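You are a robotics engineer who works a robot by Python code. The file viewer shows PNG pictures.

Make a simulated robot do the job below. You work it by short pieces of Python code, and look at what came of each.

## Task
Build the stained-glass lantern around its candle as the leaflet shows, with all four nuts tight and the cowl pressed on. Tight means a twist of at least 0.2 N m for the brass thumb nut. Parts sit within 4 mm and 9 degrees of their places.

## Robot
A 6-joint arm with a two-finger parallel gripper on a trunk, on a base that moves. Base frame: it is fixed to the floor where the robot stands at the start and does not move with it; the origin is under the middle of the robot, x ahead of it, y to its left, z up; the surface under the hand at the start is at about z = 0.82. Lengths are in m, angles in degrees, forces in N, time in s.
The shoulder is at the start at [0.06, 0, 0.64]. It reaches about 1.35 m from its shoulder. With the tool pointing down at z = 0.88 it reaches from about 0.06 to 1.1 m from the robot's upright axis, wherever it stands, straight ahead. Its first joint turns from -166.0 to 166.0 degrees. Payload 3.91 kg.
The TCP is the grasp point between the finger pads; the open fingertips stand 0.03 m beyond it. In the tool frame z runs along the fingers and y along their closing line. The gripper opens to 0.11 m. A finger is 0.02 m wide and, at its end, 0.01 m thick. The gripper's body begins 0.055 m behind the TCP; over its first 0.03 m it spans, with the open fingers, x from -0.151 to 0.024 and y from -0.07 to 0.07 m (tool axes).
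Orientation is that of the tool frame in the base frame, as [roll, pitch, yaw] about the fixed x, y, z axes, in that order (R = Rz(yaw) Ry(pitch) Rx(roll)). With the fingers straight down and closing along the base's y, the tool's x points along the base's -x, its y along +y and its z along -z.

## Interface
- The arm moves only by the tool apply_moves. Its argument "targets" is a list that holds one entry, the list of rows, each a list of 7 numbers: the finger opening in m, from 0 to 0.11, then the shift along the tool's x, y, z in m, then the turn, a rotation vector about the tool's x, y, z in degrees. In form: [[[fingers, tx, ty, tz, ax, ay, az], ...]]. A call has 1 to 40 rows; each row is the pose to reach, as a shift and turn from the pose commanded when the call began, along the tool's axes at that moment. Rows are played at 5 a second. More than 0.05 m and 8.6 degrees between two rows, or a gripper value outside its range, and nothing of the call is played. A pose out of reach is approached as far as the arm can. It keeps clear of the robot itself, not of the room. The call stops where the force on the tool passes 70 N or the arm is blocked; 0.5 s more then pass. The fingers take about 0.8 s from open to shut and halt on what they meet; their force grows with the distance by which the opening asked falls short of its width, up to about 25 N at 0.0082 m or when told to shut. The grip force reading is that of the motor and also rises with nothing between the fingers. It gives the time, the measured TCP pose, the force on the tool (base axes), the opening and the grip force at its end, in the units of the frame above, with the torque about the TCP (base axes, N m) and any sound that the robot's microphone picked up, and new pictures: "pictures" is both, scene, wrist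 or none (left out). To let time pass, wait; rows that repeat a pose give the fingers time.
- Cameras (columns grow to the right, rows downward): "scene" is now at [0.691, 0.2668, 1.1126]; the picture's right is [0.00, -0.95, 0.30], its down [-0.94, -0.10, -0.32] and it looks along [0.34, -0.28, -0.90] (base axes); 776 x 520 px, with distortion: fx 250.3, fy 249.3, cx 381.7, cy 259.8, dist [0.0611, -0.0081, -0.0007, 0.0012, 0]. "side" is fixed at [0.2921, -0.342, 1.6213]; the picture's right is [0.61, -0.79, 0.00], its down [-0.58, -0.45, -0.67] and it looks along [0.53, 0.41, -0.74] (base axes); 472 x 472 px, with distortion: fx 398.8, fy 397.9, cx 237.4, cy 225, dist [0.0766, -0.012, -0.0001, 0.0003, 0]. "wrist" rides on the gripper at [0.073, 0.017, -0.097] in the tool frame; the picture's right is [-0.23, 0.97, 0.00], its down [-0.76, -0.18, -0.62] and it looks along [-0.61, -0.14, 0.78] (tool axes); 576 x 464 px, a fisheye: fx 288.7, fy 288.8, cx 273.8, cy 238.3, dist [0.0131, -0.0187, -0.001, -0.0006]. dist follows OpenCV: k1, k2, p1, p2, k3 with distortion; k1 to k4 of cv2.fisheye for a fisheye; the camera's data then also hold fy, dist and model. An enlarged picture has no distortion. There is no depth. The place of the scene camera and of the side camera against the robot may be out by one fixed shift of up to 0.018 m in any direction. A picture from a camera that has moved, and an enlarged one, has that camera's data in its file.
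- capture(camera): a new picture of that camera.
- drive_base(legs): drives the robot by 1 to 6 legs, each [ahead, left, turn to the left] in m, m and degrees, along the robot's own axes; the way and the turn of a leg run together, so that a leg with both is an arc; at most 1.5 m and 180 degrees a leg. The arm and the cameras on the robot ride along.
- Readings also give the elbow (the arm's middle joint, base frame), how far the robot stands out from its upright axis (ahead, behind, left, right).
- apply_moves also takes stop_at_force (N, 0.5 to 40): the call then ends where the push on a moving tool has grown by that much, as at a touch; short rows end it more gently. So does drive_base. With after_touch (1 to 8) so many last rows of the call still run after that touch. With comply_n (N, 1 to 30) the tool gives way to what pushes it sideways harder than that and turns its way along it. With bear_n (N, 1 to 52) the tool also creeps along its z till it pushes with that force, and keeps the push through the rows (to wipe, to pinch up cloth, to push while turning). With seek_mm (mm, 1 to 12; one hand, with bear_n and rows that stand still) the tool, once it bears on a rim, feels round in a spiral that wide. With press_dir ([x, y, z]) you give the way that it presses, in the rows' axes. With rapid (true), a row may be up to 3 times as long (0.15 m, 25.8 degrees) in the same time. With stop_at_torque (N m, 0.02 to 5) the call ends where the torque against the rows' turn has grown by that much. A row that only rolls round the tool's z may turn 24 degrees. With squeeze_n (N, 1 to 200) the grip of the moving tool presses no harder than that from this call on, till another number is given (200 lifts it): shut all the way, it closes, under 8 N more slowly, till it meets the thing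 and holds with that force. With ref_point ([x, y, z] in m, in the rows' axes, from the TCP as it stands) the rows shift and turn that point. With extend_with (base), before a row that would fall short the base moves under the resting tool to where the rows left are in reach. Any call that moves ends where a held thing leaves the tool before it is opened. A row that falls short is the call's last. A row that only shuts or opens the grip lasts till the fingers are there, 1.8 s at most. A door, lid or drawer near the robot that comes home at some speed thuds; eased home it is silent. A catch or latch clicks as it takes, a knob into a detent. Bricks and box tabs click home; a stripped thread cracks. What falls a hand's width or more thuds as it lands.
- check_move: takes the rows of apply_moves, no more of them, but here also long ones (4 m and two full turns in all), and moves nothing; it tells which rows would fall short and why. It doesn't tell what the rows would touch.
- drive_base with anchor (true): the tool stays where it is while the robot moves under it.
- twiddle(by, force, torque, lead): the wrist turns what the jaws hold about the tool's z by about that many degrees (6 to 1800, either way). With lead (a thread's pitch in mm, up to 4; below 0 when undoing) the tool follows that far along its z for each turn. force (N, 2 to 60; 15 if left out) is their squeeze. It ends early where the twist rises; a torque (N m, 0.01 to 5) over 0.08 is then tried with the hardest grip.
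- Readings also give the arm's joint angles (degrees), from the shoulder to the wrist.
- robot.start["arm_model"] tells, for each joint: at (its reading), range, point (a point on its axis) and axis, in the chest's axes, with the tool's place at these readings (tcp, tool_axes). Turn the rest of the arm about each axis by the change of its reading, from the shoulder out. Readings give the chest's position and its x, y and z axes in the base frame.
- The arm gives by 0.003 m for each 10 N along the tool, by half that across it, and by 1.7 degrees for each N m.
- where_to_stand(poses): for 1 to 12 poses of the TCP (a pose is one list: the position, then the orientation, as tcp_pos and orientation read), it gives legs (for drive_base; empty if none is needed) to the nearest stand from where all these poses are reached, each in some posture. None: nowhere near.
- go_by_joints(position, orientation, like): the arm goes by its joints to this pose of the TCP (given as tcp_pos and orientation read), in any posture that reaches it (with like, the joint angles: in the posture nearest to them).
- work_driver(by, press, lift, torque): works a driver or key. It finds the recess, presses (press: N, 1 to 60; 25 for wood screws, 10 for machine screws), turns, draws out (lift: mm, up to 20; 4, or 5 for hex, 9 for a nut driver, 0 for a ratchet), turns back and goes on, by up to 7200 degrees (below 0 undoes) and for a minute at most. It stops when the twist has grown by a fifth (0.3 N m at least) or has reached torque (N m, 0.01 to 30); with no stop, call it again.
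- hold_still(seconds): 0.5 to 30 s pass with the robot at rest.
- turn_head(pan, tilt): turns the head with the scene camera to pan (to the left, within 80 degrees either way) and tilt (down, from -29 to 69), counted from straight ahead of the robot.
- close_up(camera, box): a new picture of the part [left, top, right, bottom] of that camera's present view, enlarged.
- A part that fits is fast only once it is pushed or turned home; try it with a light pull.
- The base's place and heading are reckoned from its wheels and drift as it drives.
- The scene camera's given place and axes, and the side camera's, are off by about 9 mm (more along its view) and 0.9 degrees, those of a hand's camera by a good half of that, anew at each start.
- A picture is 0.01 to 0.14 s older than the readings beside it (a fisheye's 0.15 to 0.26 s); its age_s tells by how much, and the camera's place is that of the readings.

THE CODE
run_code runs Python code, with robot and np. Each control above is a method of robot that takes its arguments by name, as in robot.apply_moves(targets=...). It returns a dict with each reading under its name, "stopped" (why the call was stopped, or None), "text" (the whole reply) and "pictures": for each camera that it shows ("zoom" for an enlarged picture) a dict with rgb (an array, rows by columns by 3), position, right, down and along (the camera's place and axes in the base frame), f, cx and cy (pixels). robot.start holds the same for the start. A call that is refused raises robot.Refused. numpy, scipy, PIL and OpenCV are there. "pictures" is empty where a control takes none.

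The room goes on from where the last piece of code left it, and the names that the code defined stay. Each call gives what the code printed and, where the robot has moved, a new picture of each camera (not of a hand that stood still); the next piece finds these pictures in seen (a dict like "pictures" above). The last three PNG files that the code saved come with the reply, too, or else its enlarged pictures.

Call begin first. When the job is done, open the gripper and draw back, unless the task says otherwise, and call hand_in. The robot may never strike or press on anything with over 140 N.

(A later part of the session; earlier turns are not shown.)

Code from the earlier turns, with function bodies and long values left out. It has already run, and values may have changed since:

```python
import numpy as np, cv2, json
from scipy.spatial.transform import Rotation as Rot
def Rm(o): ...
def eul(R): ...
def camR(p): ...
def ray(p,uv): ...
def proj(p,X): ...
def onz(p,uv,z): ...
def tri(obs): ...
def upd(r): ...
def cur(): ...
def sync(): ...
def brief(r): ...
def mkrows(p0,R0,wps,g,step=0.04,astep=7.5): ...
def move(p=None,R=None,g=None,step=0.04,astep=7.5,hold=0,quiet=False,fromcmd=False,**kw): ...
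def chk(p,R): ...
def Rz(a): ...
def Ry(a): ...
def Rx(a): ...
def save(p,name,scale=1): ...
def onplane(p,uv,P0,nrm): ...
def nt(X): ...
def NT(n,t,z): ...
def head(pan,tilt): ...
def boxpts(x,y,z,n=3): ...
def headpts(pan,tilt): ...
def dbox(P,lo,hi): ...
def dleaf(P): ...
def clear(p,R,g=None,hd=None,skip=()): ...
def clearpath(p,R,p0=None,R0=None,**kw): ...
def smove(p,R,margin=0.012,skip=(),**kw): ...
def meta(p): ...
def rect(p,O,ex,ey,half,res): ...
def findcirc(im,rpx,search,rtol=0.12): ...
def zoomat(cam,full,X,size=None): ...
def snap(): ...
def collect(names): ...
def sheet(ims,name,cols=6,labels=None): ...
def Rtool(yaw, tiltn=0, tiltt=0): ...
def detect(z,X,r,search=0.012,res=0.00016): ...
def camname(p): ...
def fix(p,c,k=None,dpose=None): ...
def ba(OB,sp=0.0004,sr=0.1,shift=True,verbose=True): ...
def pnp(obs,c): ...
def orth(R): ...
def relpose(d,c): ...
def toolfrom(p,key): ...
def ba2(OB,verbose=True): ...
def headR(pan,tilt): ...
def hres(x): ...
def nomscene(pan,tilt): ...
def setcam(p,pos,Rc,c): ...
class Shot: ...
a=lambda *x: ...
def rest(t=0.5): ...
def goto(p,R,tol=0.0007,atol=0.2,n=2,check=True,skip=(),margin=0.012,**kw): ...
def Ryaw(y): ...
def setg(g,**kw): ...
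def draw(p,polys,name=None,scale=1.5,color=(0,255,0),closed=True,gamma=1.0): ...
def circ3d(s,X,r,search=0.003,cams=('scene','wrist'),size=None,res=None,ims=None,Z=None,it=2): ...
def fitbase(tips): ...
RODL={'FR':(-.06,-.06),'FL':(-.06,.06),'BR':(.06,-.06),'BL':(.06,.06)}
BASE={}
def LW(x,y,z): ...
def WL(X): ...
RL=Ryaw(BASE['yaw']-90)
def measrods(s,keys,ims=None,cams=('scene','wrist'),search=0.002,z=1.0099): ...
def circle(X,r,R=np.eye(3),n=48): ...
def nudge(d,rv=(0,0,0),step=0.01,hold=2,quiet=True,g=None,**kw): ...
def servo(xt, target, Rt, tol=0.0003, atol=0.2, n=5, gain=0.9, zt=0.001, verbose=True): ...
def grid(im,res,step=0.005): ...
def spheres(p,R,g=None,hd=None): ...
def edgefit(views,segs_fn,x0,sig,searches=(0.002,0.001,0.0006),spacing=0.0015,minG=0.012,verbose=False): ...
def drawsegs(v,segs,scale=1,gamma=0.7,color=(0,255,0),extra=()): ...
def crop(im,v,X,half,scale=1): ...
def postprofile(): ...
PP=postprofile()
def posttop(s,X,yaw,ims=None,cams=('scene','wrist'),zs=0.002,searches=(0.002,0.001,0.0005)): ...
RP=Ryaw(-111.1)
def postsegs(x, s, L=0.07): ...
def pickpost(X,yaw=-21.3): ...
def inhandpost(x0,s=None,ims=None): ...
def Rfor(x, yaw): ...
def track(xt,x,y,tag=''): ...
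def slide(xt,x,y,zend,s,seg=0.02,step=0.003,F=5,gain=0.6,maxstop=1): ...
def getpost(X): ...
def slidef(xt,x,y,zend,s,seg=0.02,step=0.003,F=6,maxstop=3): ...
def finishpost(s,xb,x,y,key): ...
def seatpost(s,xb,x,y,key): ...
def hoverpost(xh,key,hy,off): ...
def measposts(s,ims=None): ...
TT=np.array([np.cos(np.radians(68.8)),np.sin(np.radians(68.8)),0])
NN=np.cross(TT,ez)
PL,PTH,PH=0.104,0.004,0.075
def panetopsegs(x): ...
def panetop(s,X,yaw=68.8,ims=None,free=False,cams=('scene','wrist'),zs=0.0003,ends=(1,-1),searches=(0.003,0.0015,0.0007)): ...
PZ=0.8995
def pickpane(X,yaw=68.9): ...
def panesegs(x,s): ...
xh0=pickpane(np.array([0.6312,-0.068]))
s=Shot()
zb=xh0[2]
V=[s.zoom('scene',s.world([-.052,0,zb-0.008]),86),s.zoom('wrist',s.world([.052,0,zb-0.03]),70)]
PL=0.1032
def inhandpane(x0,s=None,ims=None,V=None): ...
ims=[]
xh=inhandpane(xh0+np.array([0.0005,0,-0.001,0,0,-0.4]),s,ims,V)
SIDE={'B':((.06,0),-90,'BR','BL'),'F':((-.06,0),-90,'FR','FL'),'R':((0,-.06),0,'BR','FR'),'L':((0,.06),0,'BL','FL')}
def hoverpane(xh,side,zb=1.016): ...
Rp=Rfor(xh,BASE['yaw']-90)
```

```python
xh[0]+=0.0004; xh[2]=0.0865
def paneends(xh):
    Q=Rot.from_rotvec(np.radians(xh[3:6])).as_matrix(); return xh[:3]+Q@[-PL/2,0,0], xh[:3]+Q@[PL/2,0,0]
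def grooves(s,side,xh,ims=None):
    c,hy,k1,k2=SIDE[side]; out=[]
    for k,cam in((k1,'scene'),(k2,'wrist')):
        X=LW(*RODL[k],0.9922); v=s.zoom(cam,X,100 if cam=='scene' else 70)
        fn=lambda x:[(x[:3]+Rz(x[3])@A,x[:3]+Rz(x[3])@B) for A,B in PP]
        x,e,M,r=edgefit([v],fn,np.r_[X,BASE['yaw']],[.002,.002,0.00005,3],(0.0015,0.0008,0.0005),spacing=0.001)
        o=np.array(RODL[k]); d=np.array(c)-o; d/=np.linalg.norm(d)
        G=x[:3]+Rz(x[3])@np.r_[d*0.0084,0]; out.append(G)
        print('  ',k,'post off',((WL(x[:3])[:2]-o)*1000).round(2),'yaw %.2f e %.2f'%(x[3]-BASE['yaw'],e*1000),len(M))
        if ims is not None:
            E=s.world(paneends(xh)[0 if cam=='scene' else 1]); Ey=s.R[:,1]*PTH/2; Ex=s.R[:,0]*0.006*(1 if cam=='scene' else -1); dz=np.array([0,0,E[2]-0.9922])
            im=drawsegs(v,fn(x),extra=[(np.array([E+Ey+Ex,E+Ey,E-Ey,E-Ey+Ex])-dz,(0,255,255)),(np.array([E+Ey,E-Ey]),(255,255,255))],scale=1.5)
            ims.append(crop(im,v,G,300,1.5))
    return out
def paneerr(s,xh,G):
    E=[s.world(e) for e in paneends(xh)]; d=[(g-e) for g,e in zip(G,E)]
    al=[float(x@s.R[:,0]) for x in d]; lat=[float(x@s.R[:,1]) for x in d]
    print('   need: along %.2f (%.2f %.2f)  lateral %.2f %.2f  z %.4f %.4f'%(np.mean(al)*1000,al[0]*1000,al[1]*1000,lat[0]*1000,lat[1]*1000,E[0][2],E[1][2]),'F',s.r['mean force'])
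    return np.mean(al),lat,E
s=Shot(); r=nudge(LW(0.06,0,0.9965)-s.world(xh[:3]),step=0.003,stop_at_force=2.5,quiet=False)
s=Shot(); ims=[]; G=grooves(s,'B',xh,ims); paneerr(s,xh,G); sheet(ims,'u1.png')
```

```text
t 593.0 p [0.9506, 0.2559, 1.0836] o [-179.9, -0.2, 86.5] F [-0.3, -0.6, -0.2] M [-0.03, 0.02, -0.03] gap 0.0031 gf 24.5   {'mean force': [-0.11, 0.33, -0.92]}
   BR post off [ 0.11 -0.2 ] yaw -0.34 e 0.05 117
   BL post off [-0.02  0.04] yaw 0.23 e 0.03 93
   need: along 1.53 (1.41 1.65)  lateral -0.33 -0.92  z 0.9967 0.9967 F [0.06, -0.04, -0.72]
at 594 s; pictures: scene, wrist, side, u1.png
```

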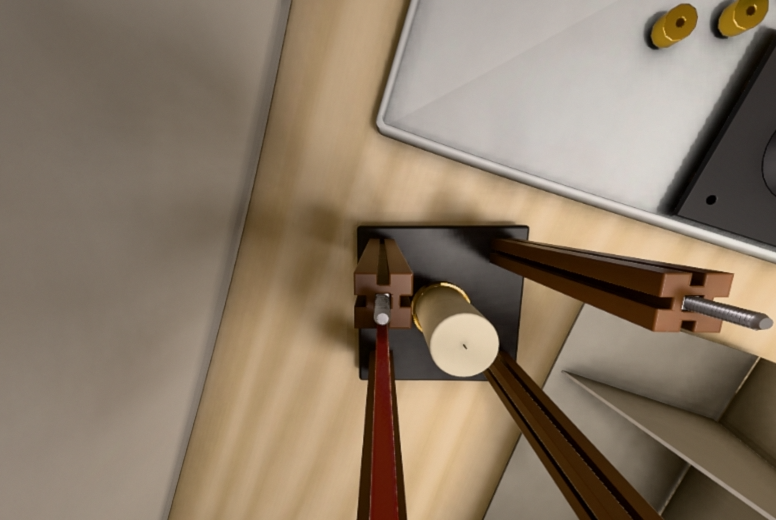

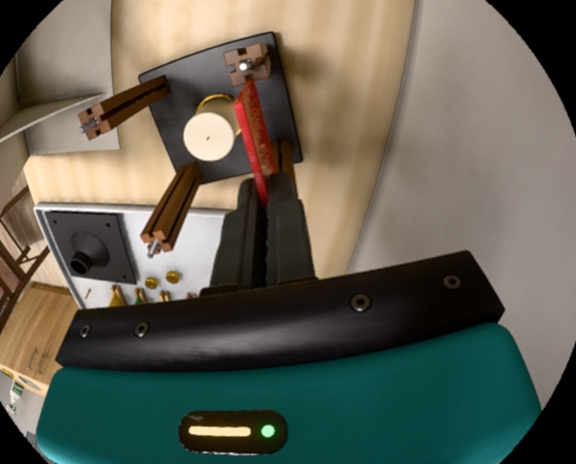

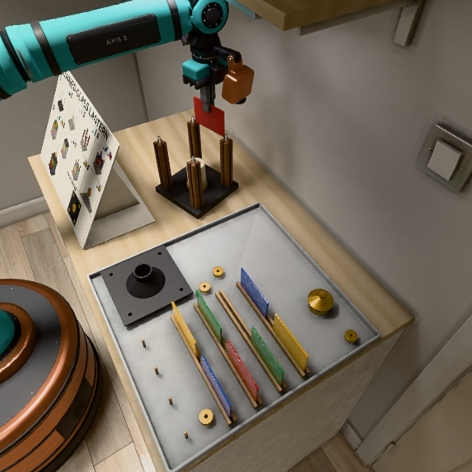

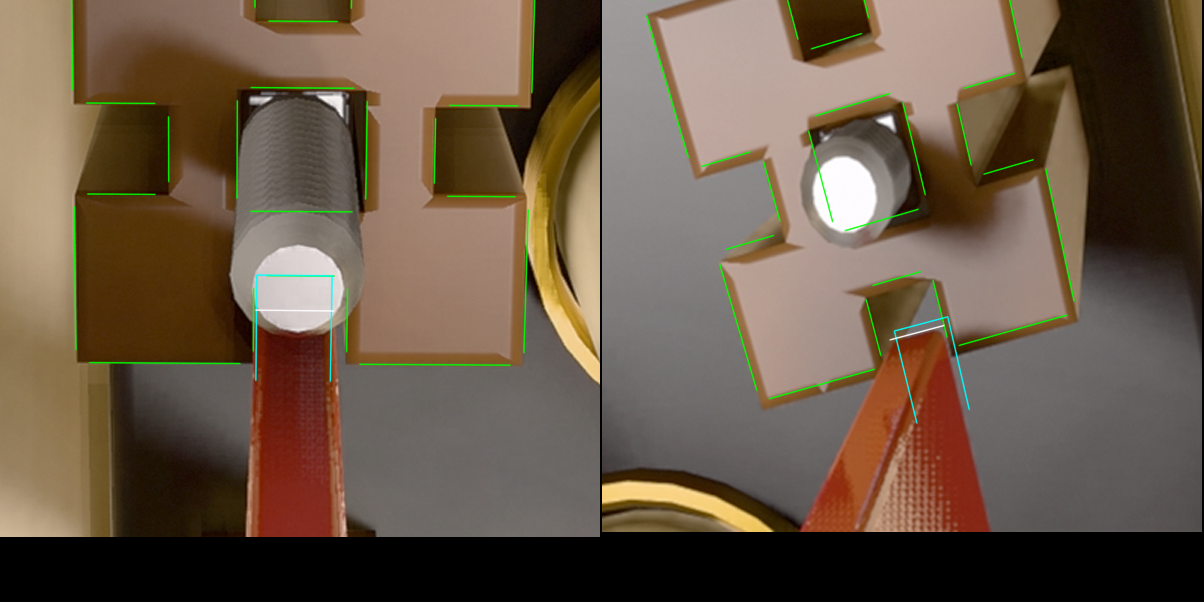

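```python
def alignpane(xh,side,zt=0.9942,n=7,tl=0.0003,ta=0.0007):
    for i in range(n+1):
        s=Shot(); ims=[]; G=grooves(s,side,xh,ims); al,lat,E=paneerr(s,xh,G)
        zb=min(E[0][2],E[1][2])
        if (max(map(abs,lat))<tl and abs(al)<ta and zb<zt+0.001) or i==n: break
        dl=np.mean(lat); dy=np.degrees((lat[1]-lat[0])/PL)  # about tool z
        d=0.75*(s.R[:,0]*al*(abs(al)>0.0003)+s.R[:,1]*dl); d[2]=(zt-zb)*0.8 if abs(zt-zb)>0.0005 else 0
        rv=s.R[:,2]*dy*0.8 if abs(dy)>0.15 else np.zeros(3)
        r=nudge(d,rv,step=0.002,stop_at_force=2.5)
        if r['stopped']: brief(r)
    sheet(ims,'u1.png'); return s,G
s,G=alignpane(xh,'B')
r=nudge([0,0,-0.007],step=0.0007,stop_at_force=2.5,quiet=False)
s=Shot(); ims=[]; G=grooves(s,'B',xh,ims); paneerr(s,xh,G); sheet(ims,'u2.png')
```

```text
BR post off [ 0.09 -0.19] yaw -0.31 e 0.05 117
   BL post off [-0.05  0.04] yaw 0.22 e 0.03 92
   need: along 1.54 (1.43 1.65)  lateral -0.36 -0.95  z 0.9967 0.9967 F [-0.1, 0.12, -0.9]
   BR post off [-0.03 -0.3 ] yaw -0.34 e 0.04 117
   BL post off [-0.18 -0.73] yaw 0.17 e 0.04 110
   need: along -0.13 (0.08 -0.34)  lateral -0.64 -0.37  z 0.9943 0.9943 F [-0.04, 0.16, -0.83]
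   BR post off [-0.04  0.11] yaw -0.27 e 0.05 116
   BL post off [-0.12 -0.25] yaw 0.18 e 0.04 111
   need: along -0.68 (-0.50 -0.85)  lateral 0.37 0.72  z 0.9935 0.9935 F [-0.15, -0.24, -0.8]
   BR post off [-0.04  0.  ] yaw -0.33 e 0.04 117
   BL post off [-0.25 -0.45] yaw 0.18 e 0.04 111
   need: along -0.06 (0.17 -0.28)  lateral -0.61 -0.35  z 0.9944 0.9945 F [0.01, -0.27, -0.58]
   BR post off [-0.17  0.24] yaw -0.27 e 0.05 116
   BL post off [-0.33 -0.2 ] yaw 0.19 e 0.03 111
   need: along -0.12 (0.09 -0.34)  lateral 0.34 0.66  z 0.9941 0.9942 F [0.34, -0.13, -0.6]
   BR post off [-0.18 -0.21] yaw -0.32 e 0.05 114
   BL post off [-0.34 -0.5 ] yaw 0.17 e 0.05 112
   need: along 1.27 (1.42 1.13)  lateral 0.17 -0.19  z 0.9938 0.9934 F [0.0, -0.06, -0.97]
   BR post off [0.14 0.06] yaw -0.32 e 0.05 116
   BL post off [-0.07 -0.29] yaw 0.19 e 0.05 111
   need: along 0.35 (0.53 0.17)  lateral 0.20 -0.19  z 0.9950 0.9946 F [0.04, -0.16, -0.74]
t 606.0 p [0.9477, 0.2586, 1.0743] o [179.8, 0.1, 86.6] F [-0.7, -0.7, -1.7] M [0.01, -0.03, 0.01] gap 0.0031 gf 25.6   {'mean force': [-0.06, -0.19, -1.16]}
   BR post off [-0.37  0.05] yaw -0.31 e 0.06 114
   BL post off [-0.48 -0.26] yaw 0.18 e 0.06 112
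   need: along -0.10 (0.06 -0.25)  lateral 0.78 0.48  z 0.9880 0.9875 F [0.02, -0.03, -0.78]
at 607 s; pictures: scene, wrist, side, u1.png, u2.png
```

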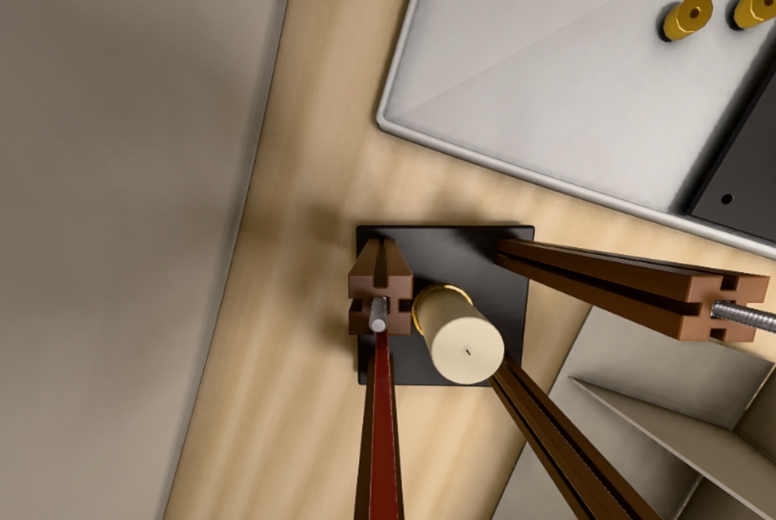

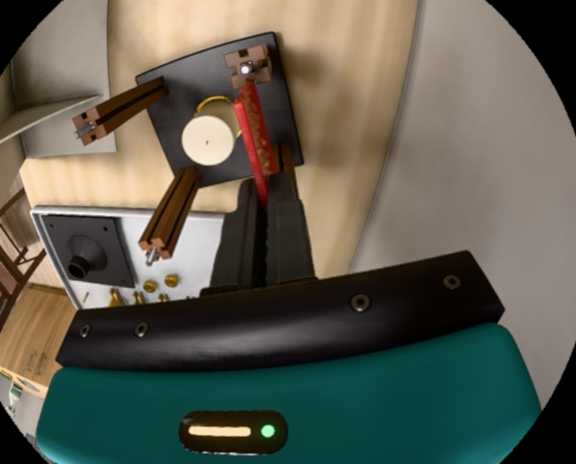

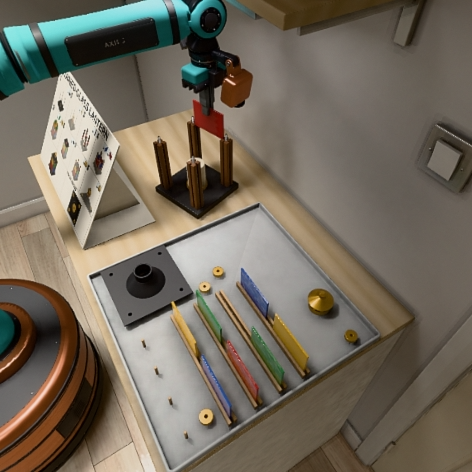

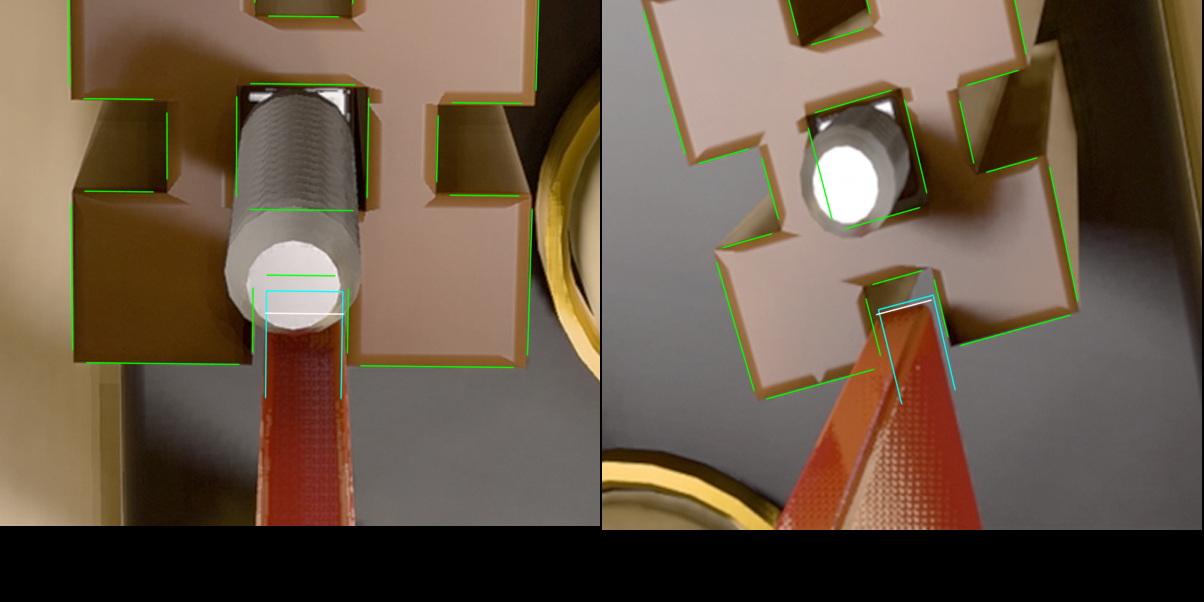

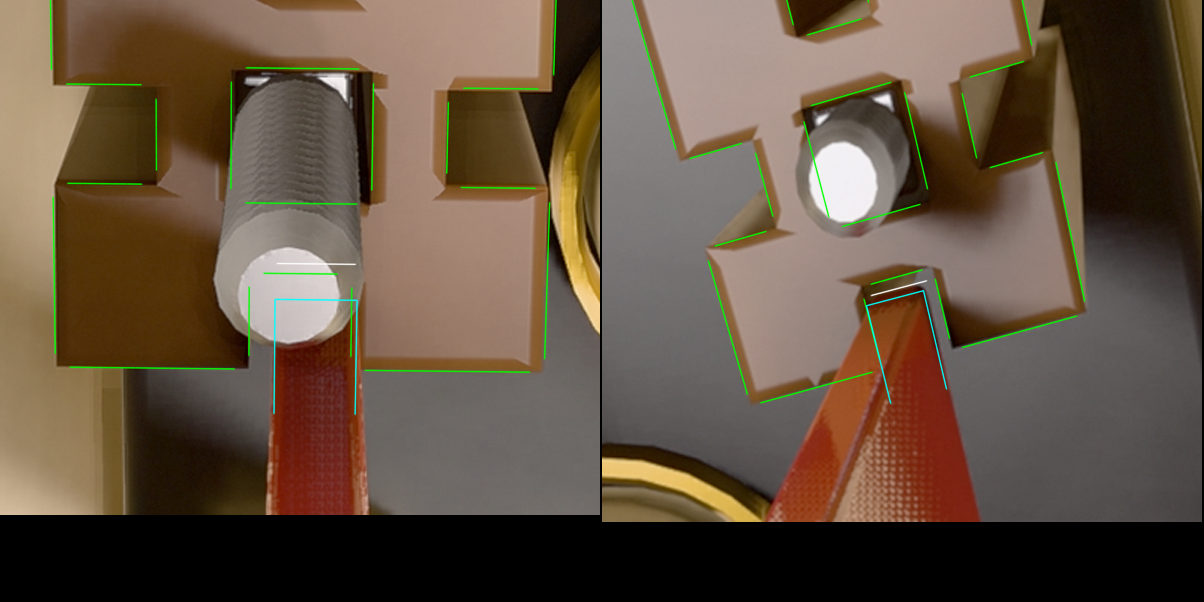

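```python
def slidepane(xh,side,zseat,F=5):
    c=SIDE[side][0]; xb=xh[:3]
    s,b=track(xb,*c); stops=0
    while b[2]>zseat+0.004:
        f=np.array(s.r['mean force'])[:2]; e=LW(*c,0)[:2]-s.world(xb)[:2]
        d=np.clip(f*0.00013,-0.0007,0.0007) if np.linalg.norm(f)>0.9 else np.where(np.abs(e)>0.0005,0.5*e,0)
        r=nudge([d[0],d[1],max(zseat+0.0025-b[2],-0.02)],step=0.003,stop_at_force=F,hold=1)
        s,b=track(xb,*c,'STOP' if r['stopped'] else '')
        stops+=bool(r['stopped'])
        assert stops<4
    r=nudge([0,0,zseat-0.003-b[2]],step=0.0007,stop_at_force=3,hold=2)
    s,b=track(xb,*c,'touch' if r['stopped'] else 'no touch')
    return s,b
head(0,-28)
print(clear(LW(0.06,0,0.9265),Rp,g=0.016,skip=('rods',)))
s,b=slidepane(xh,'B',0.840)
```

```text
[(0.044, 'fore', 'leaflet'), (0.072, 'head', 'wall'), (0.074, 'fing', 'table')]
 part at (-0.98, -0.09) z 0.9877 o [179.74   0.12  86.6 ] F [0.18, -0.07, -0.65] M [0.01, -0.01, -0.01]
 part at (-0.01, 0.04) z 0.9679 o [179.77   0.11  86.56] F [-0.16, 0.06, -1.09] M [0.0, 0.03, 0.01]
 part at (-0.22, 0.85) z 0.9475 o [179.78   0.11  86.61] F [0.03, -0.12, -0.71] M [0.0, -0.01, 0.0]
 part at (0.38, -0.84) z 0.9280 o [179.8    0.08  86.61] F [0.01, -0.18, -0.71] M [0.02, -0.01, -0.02]
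 part at (-0.18, -1.06) z 0.9077 o [179.76   0.1   86.61] F [-0.13, -0.06, -1.17] M [-0.02, -0.01, -0.02]
 part at (0.24, 1.44) z 0.8879 o [179.77   0.1   86.62] F [0.19, -0.27, -0.75] M [0.03, 0.0, -0.04]
 part at (0.00, 0.57) z 0.8676 o [179.78   0.09  86.58] F [0.16, -0.13, -0.64] M [-0.04, 0.0, 0.0]
 part at (0.35, -0.02) z 0.8479 o [179.76   0.09  86.59] F [0.15, 0.5, -0.86] M [0.02, 0.03, 0.01]
 part at (-0.11, 0.49) z 0.8426 o [179.77   0.14  86.59] F [-0.15, -0.28, -1.12] M [0.03, 0.03, 0.0]
touch part at (0.39, 0.31) z 0.8411 o [179.76   0.03  86.56] F [0.1, -0.29, 1.17] M [0.05, -0.02, 0.02]
at 630 s; pictures: scene, wrist, side
```

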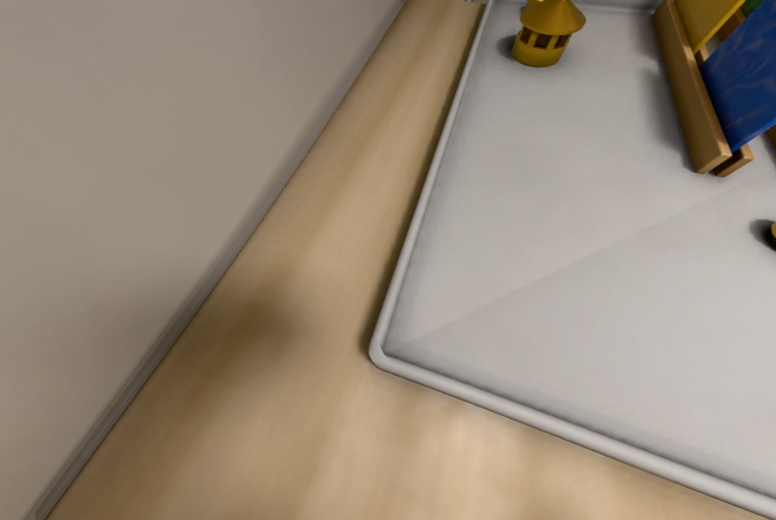

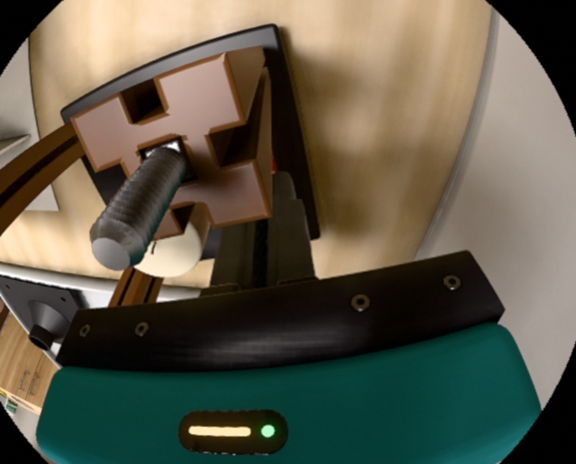

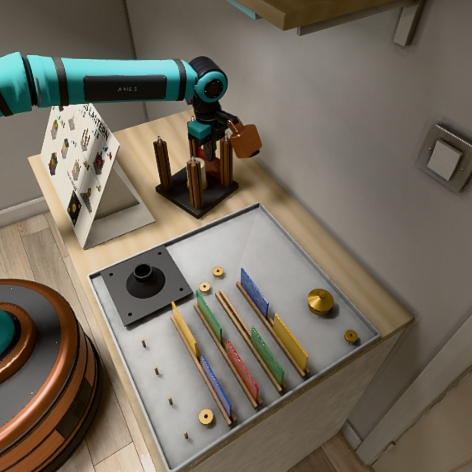

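```python
def releasepane(side):
    setg(0.016); p,R=cur()
    r=nudge([0,0,1.075-p[2]],step=0.02,stop_at_force=4,quiet=False); assert not r['stopped']
    head(0,10)
def checkpane(side,ztop,s=None,name='u2.png'):
    c,hy,k1,k2=SIDE[side]; s=s or Shot(); X=LW(*c,ztop); yaw=BASE['yaw']+hy+180; d=Rz(yaw)[:,0]
    V=[s.zoom('scene',X,200),s.zoom('wrist',X,110)]
    x=np.r_[X,yaw,PL,PTH]; Q=Rz(yaw); pl=[X+np.array([[a*PL/2,b*PTH/2,0] for a,b in[(1,1),(1,-1),(-1,-1),(-1,1)]])@Q.T]
    sheet([draw(v,pl,scale=1.1,gamma=0.7) for v in V if v is not None],name)
releasepane('B')
r=goto(LW(0.025,0.02,1.09),RL,g=0.11,n=0)
checkpane('B',0.915)
```

```text
t 630.8 p [0.9491, 0.2577, 0.9278] o [179.8, 0.0, 86.6] F [0.1, -0.7, 0.1] M [0.0, 0.02, -0.01] gap 0.0165 gf 0.1   {'mean force': [0.08, -0.13, 0.36]}
t 637.3 p [0.9501, 0.2574, 1.0738] o [179.8, 0.0, 86.6] F [0.4, -0.2, -0.6] M [-0.01, -0.03, 0.0] gap 0.0165 gf 0.1   {'mean force': [0.15, 0.38, -0.07]}
t 639.9 p [0.9157, 0.2801, 1.091] o [-179.7, 0.0, 87.2] F [0.0, 0.5, 0.2] M [0.02, -0.01, 0.01] gap 0.1095 gf 0.0   {'mean force': [-0.24, -0.07, -0.18]}
at 640 s; pictures: scene, wrist, side, u2.png
```

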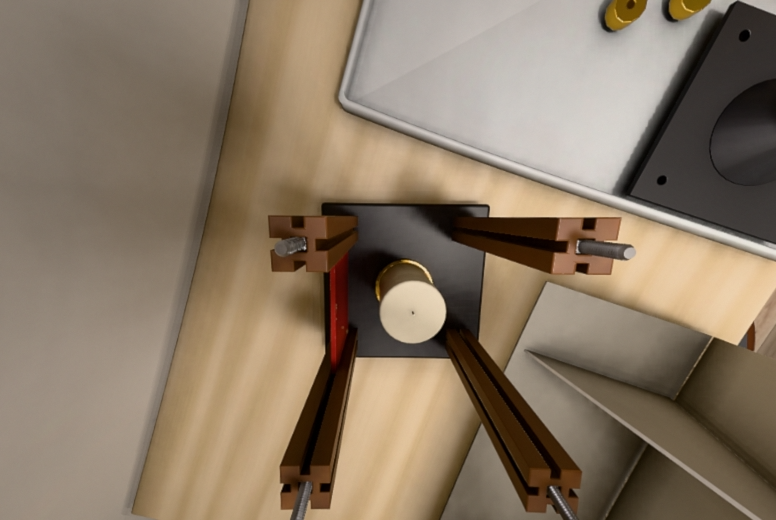

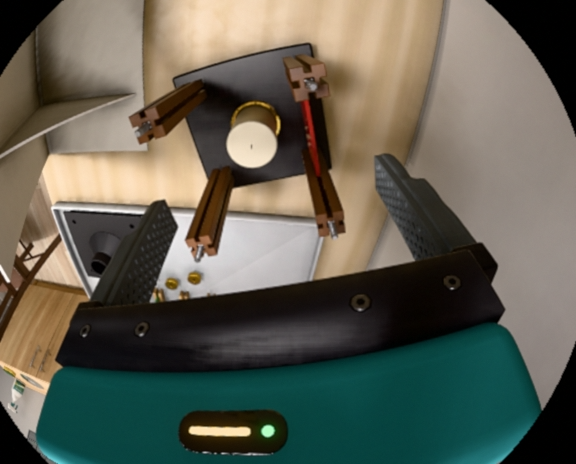

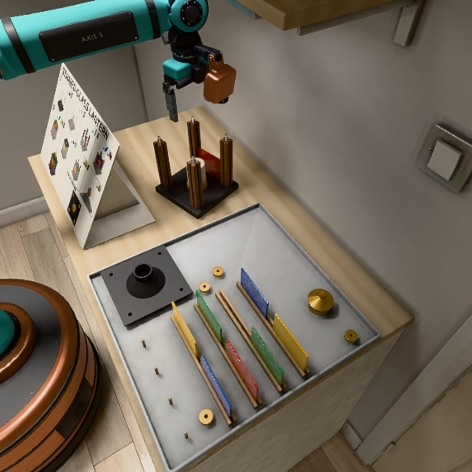

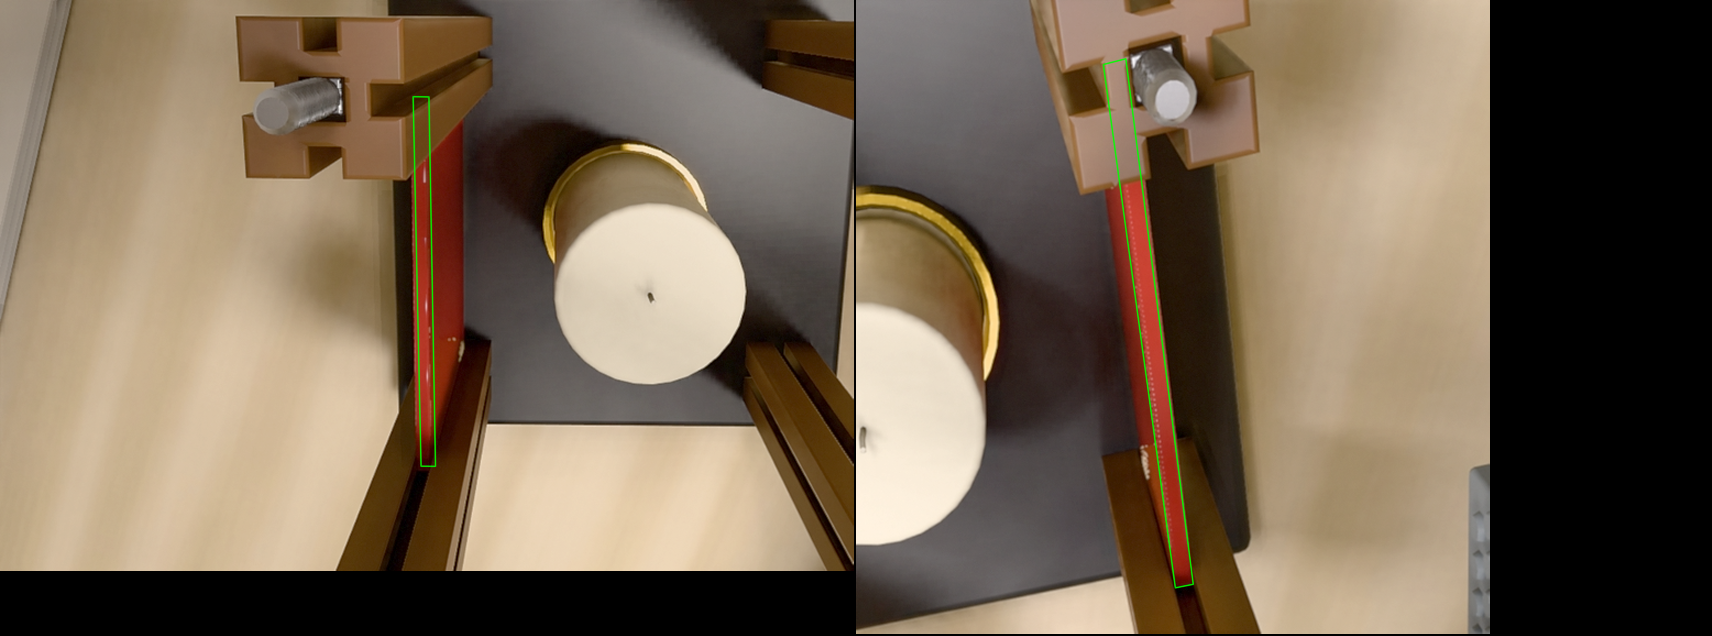

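```python
r=smove(LW(0,-0.17,1.08),RL,quiet=True)
r=smove(NT(0.62,0.25,1.07),RP,quiet=True)
r=goto(NT(0.58,0.11,1.04),RP,g=0.11,n=0)
s=Shot(); O=np.array([0.5804,-0.0481,PZ])+NN*0.0275-TT*0.065
sheet([grid(rect(v,O,-TT,-NN,(0.14,0.11),0.0003),0.0003,0.01) for v in(s.s,s.w)],'u1.png')
```

```text
t 645.7 p [0.5812, -0.1144, 1.0436] o [179.9, 0.2, 68.8] F [-0.9, 0.1, 0.1] M [-0.05, 0.0, 0.0] gap 0.1095 gf 0.1   {'mean force': [-0.85, -0.99, -0.04]}
at 646 s; pictures: scene, wrist, side, u1.png
```

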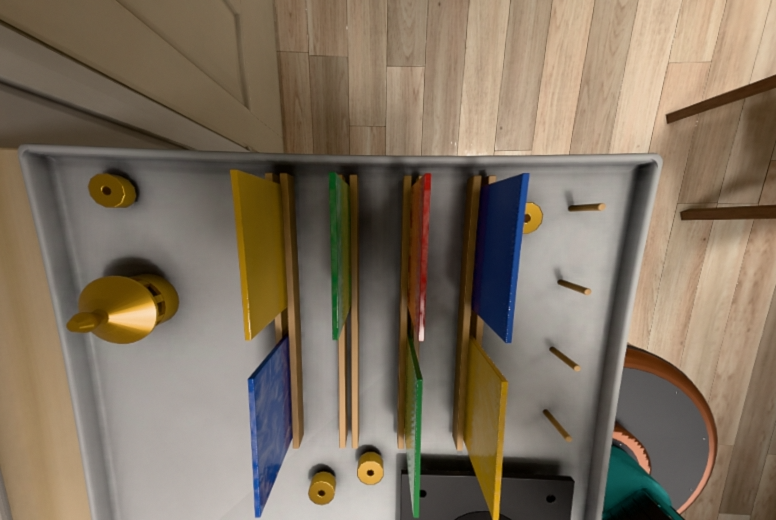

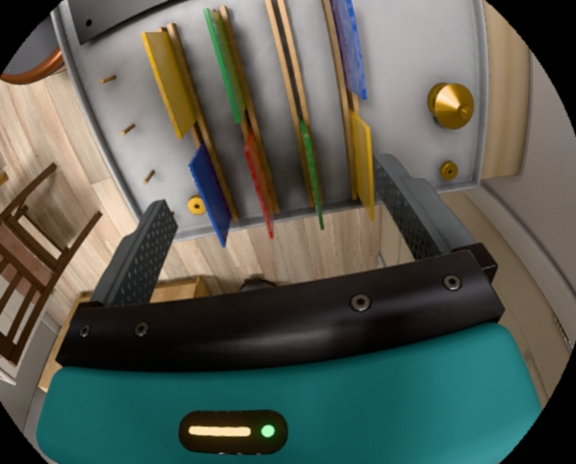

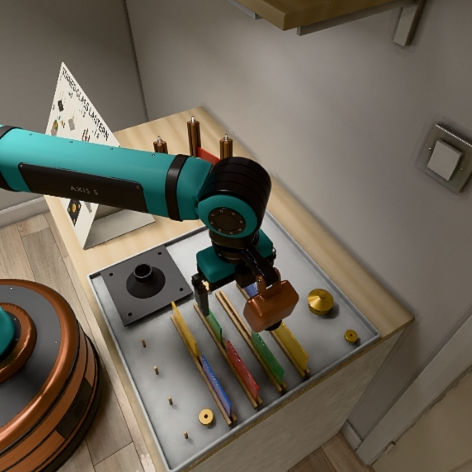

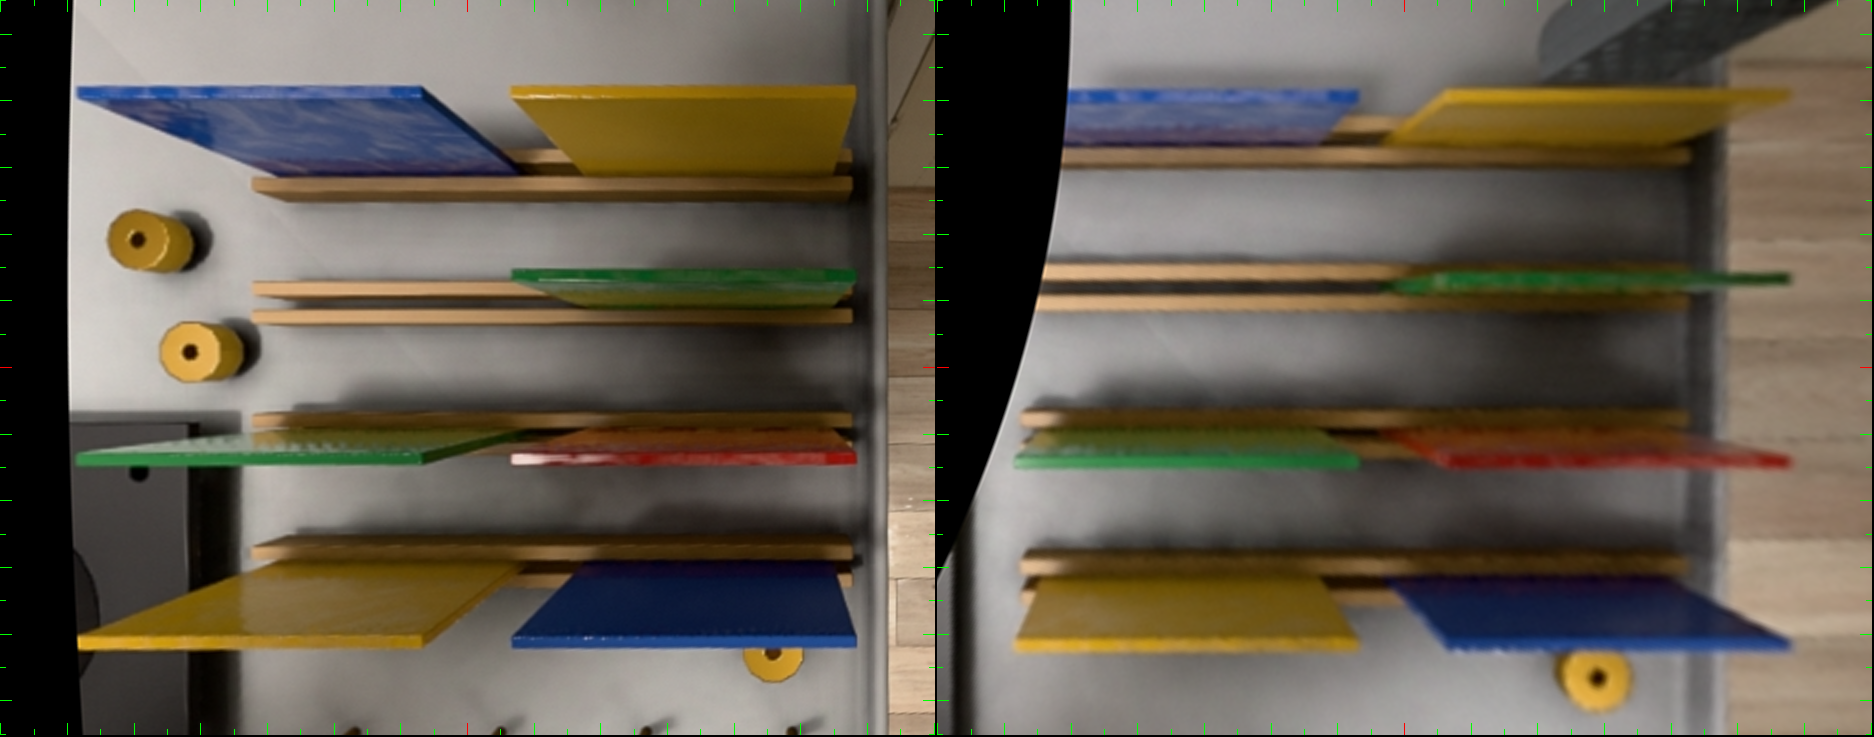

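```python
PANE={n:O+NN*a+TT*b for n,a,b in[('blueA',.0825,.065),('yellowB',.0825,-.065),('greenB',.0275,-.065),('greenA',-.0275,.065),('redB',-.0275,-.065),('yellowA',-.0825,.065),('blueB',-.0825,-.065)]}
def getpane(name):
    xh0=pickpane(PANE[name])
    ims=[]; xh=inhandpane(xh0+np.array([0.0003,0,-0.001,0,0,-0.35]),ims=ims); sheet(ims,'u2.png')
    xh[0]=0.5*(xh[0]+0.0004)+0.5*(xh0[0]+0.0003); xh[2]=xh0[2]-0.0004
    return xh
def carry(xh,side):
    c,hy,k1,k2=SIDE[side]; Rp=Rfor(xh,BASE['yaw']+hy)
    smove(NT(0.64,0.28,1.11),Rp,step=0.03,quiet=True)
    via=(np.sign(c[0])*0.03,0) if hy else (0,-0.1)
    goto(LW(via[0],-0.17,1.11),Rp,step=0.03,n=1)
    if hy: smove(LW(via[0],0,1.11),Rp,step=0.02,quiet=True)
    hoverpane(xh,side,1.018)
    s=Shot(); r=nudge(LW(*c,0.9965)-s.world(xh[:3]),step=0.003,stop_at_force=2.5,quiet=False); assert not r['stopped']
def enter(xh,side):
    s,G=alignpane(xh,side)
    r=nudge([0,0,-0.007],step=0.0007,stop_at_force=2.5,quiet=False)
    s=Shot(); ims=[]; G=grooves(s,side,xh,ims); al,lat,E=paneerr(s,xh,G); sheet(ims,'u1.png')
    return (not r['stopped']) and max(E[0][2],E[1][2])<0.990 and s.r['mean force'][2]<0.8
xh=getpane('redB'); carry(xh,'F'); ok=enter(xh,'F'); print(ok, clear(LW(-0.06,0,0.9265),RL,g=0.016,hd=(0,-28),skip=('rods',)))
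```

```text
t 647.1 p [0.548, -0.1306, 1.0068] o [179.9, 0.1, 68.9] F [-0.8, -0.7, 0.3] M [-0.03, 0.0, 0.01] gap 0.1095 gf 0.1   {'mean force': [-0.44, -0.69, -0.97]}
top [ 0.5331 -0.1691  0.9001 68.7799  0.1032  0.004 ] 0.13481638253101977 166
t 649.6 p [0.5315, -0.1691, 0.9427] o [179.6, 0.2, 68.9] F [0.9, -0.9, -0.2] M [-0.03, -0.02, 0.01] gap 0.0237 gf 0.0   {'mean force': [-0.15, 0.02, -0.53]}
check [ 0.5326 -0.1686  0.8995 68.8155  0.1032  0.004 ] 0.062269613447241294 42
  servo [ 0.98  0.25 -1.88] [-0.07 -0.4  -0.11]
  servo [ 1.12 -0.23 -0.79] [ 0.09 -0.   -0.13]
  servo [ 0.05 -0.    0.02] [ 0.08  0.02 -0.14]
t 656.0 p [0.533, -0.1702, 0.9123] o [-180.0, -0.1, 68.9] F [0.3, 0.3, -0.4] M [-0.02, -0.02, 0.01] gap 0.0031 gf 25.3   {'mean force': [0.17, 0.35, 0.2]}
grasp bottom [0.0013 0.0001 0.0875] top [0.0012 0.     0.0125]
t 660.5 p [0.5333, -0.1701, 1.0899] o [-180.0, -0.1, 68.9] F [0.7, -0.3, -0.2] M [-0.01, -0.02, -0.02] gap 0.0031 gf 25.0   {'mean force': [-0.29, 0.12, 0.15]}
inhand [ 1.0708 -0.0523 86.0856] [ 0.1059  0.1825 -0.4017] 0.08671875337603346 178
t 665.8 p [0.8508, 0.0931, 1.108] o [179.7, 0.3, 87.0] F [-0.5, -0.1, -0.8] M [0.0, 0.01, -0.04] gap 0.0031 gf 25.0   {'mean force': [0.38, 0.17, -0.83]}
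t 670.5 p [0.8281, 0.2618, 1.1055] o [-179.9, 0.3, 87.1] F [0.4, 0.3, -0.8] M [-0.01, 0.0, 0.0] gap 0.0031 gf 25.0   {'mean force': [-0.52, -0.13, -0.7]}
t 673.2 p [0.8305, 0.2629, 1.0832] o [-179.9, 0.3, 87.1] F [-0.4, 1.0, -0.5] M [0.0, -0.01, -0.02] gap 0.0031 gf 25.0   {'mean force': [-0.01, -0.18, -0.27]}
   FR post off [0.23 0.19] yaw 0.35 e 0.07 117
   FL post off [-0.66  0.25] yaw -0.28 e 0.05 111
   need: along 0.80 (0.77 0.83)  lateral -0.72 -0.96  z 0.9964 0.9961 F [0.07, 0.06, -0.8]
   FR post off [0.39 0.41] yaw 0.24 e 0.08 97
   FL post off [-0.47 -0.18] yaw -0.27 e 0.05 111
   need: along 0.75 (1.05 0.45)  lateral -0.63 -0.87  z 0.9949 0.9947 F [0.15, -0.27, -0.47]
   FR post off [ 0.53 -0.13] yaw 0.32 e 0.06 116
   FL post off [-0.22 -0.13] yaw -0.30 e 0.04 111
   need: along -0.96 (-0.96 -0.96)  lateral 0.40 0.22  z 0.9945 0.9942 F [0.17, -0.03, -0.69]
   FR post off [0.25 0.08] yaw 0.42 e 0.07 116
   FL post off [-0.49  0.17] yaw -0.29 e 0.05 113
   need: along -0.33 (-0.37 -0.28)  lateral 0.45 0.32  z 0.9948 0.9945 F [0.03, -0.32, -0.93]
   FR post off [0.08 0.41] yaw 0.22 e 0.09 109
   FL post off [-0.15 -0.15] yaw -0.34 e 0.05 94
   need: along 0.67 (0.95 0.39)  lateral -0.44 -0.09  z 0.9946 0.9943 F [0.08, -0.1, -0.71]
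   FR post off [0.1  0.43] yaw 0.27 e 0.08 96
   FL post off [-0.71 -0.17] yaw -0.31 e 0.06 111
   need: along 0.70 (1.00 0.40)  lateral -0.43 -0.66  z 0.9945 0.9942 F [0.05, -0.03, -0.89]
   FR post off [0.57 0.1 ] yaw 0.35 e 0.05 115
   FL post off [-0.27  0.09] yaw -0.29 e 0.05 113
   need: along -0.20 (-0.20 -0.21)  lateral 0.26 0.02  z 0.9949 0.9946 F [0.19, 0.0, -0.74]
t 684.1 p [0.8295, 0.2627, 1.0752] o [-179.9, 0.3, 87.1] F [0.1, -0.9, -1.2] M [-0.02, 0.02, 0.04] gap 0.0031 gf 25.6   {'mean force': [0.12, -0.05, -0.25]}
   FR post off [0.43 0.38] yaw 0.23 e 0.06 96
   FL post off [-0.39 -0.28] yaw -0.34 e 0.05 112
   need: along -0.02 (0.31 -0.34)  lateral 0.66 0.39  z 0.9879 0.9876 F [-0.1, 0.01, -0.5]
True [(0.027, 'fore', 'leaflet'), (0.069, 'body', 'leaflet'), (0.075, 'fing', 'table')]
at 685 s; pictures: scene, wrist, side, s.png, u2.png, u1.png
```

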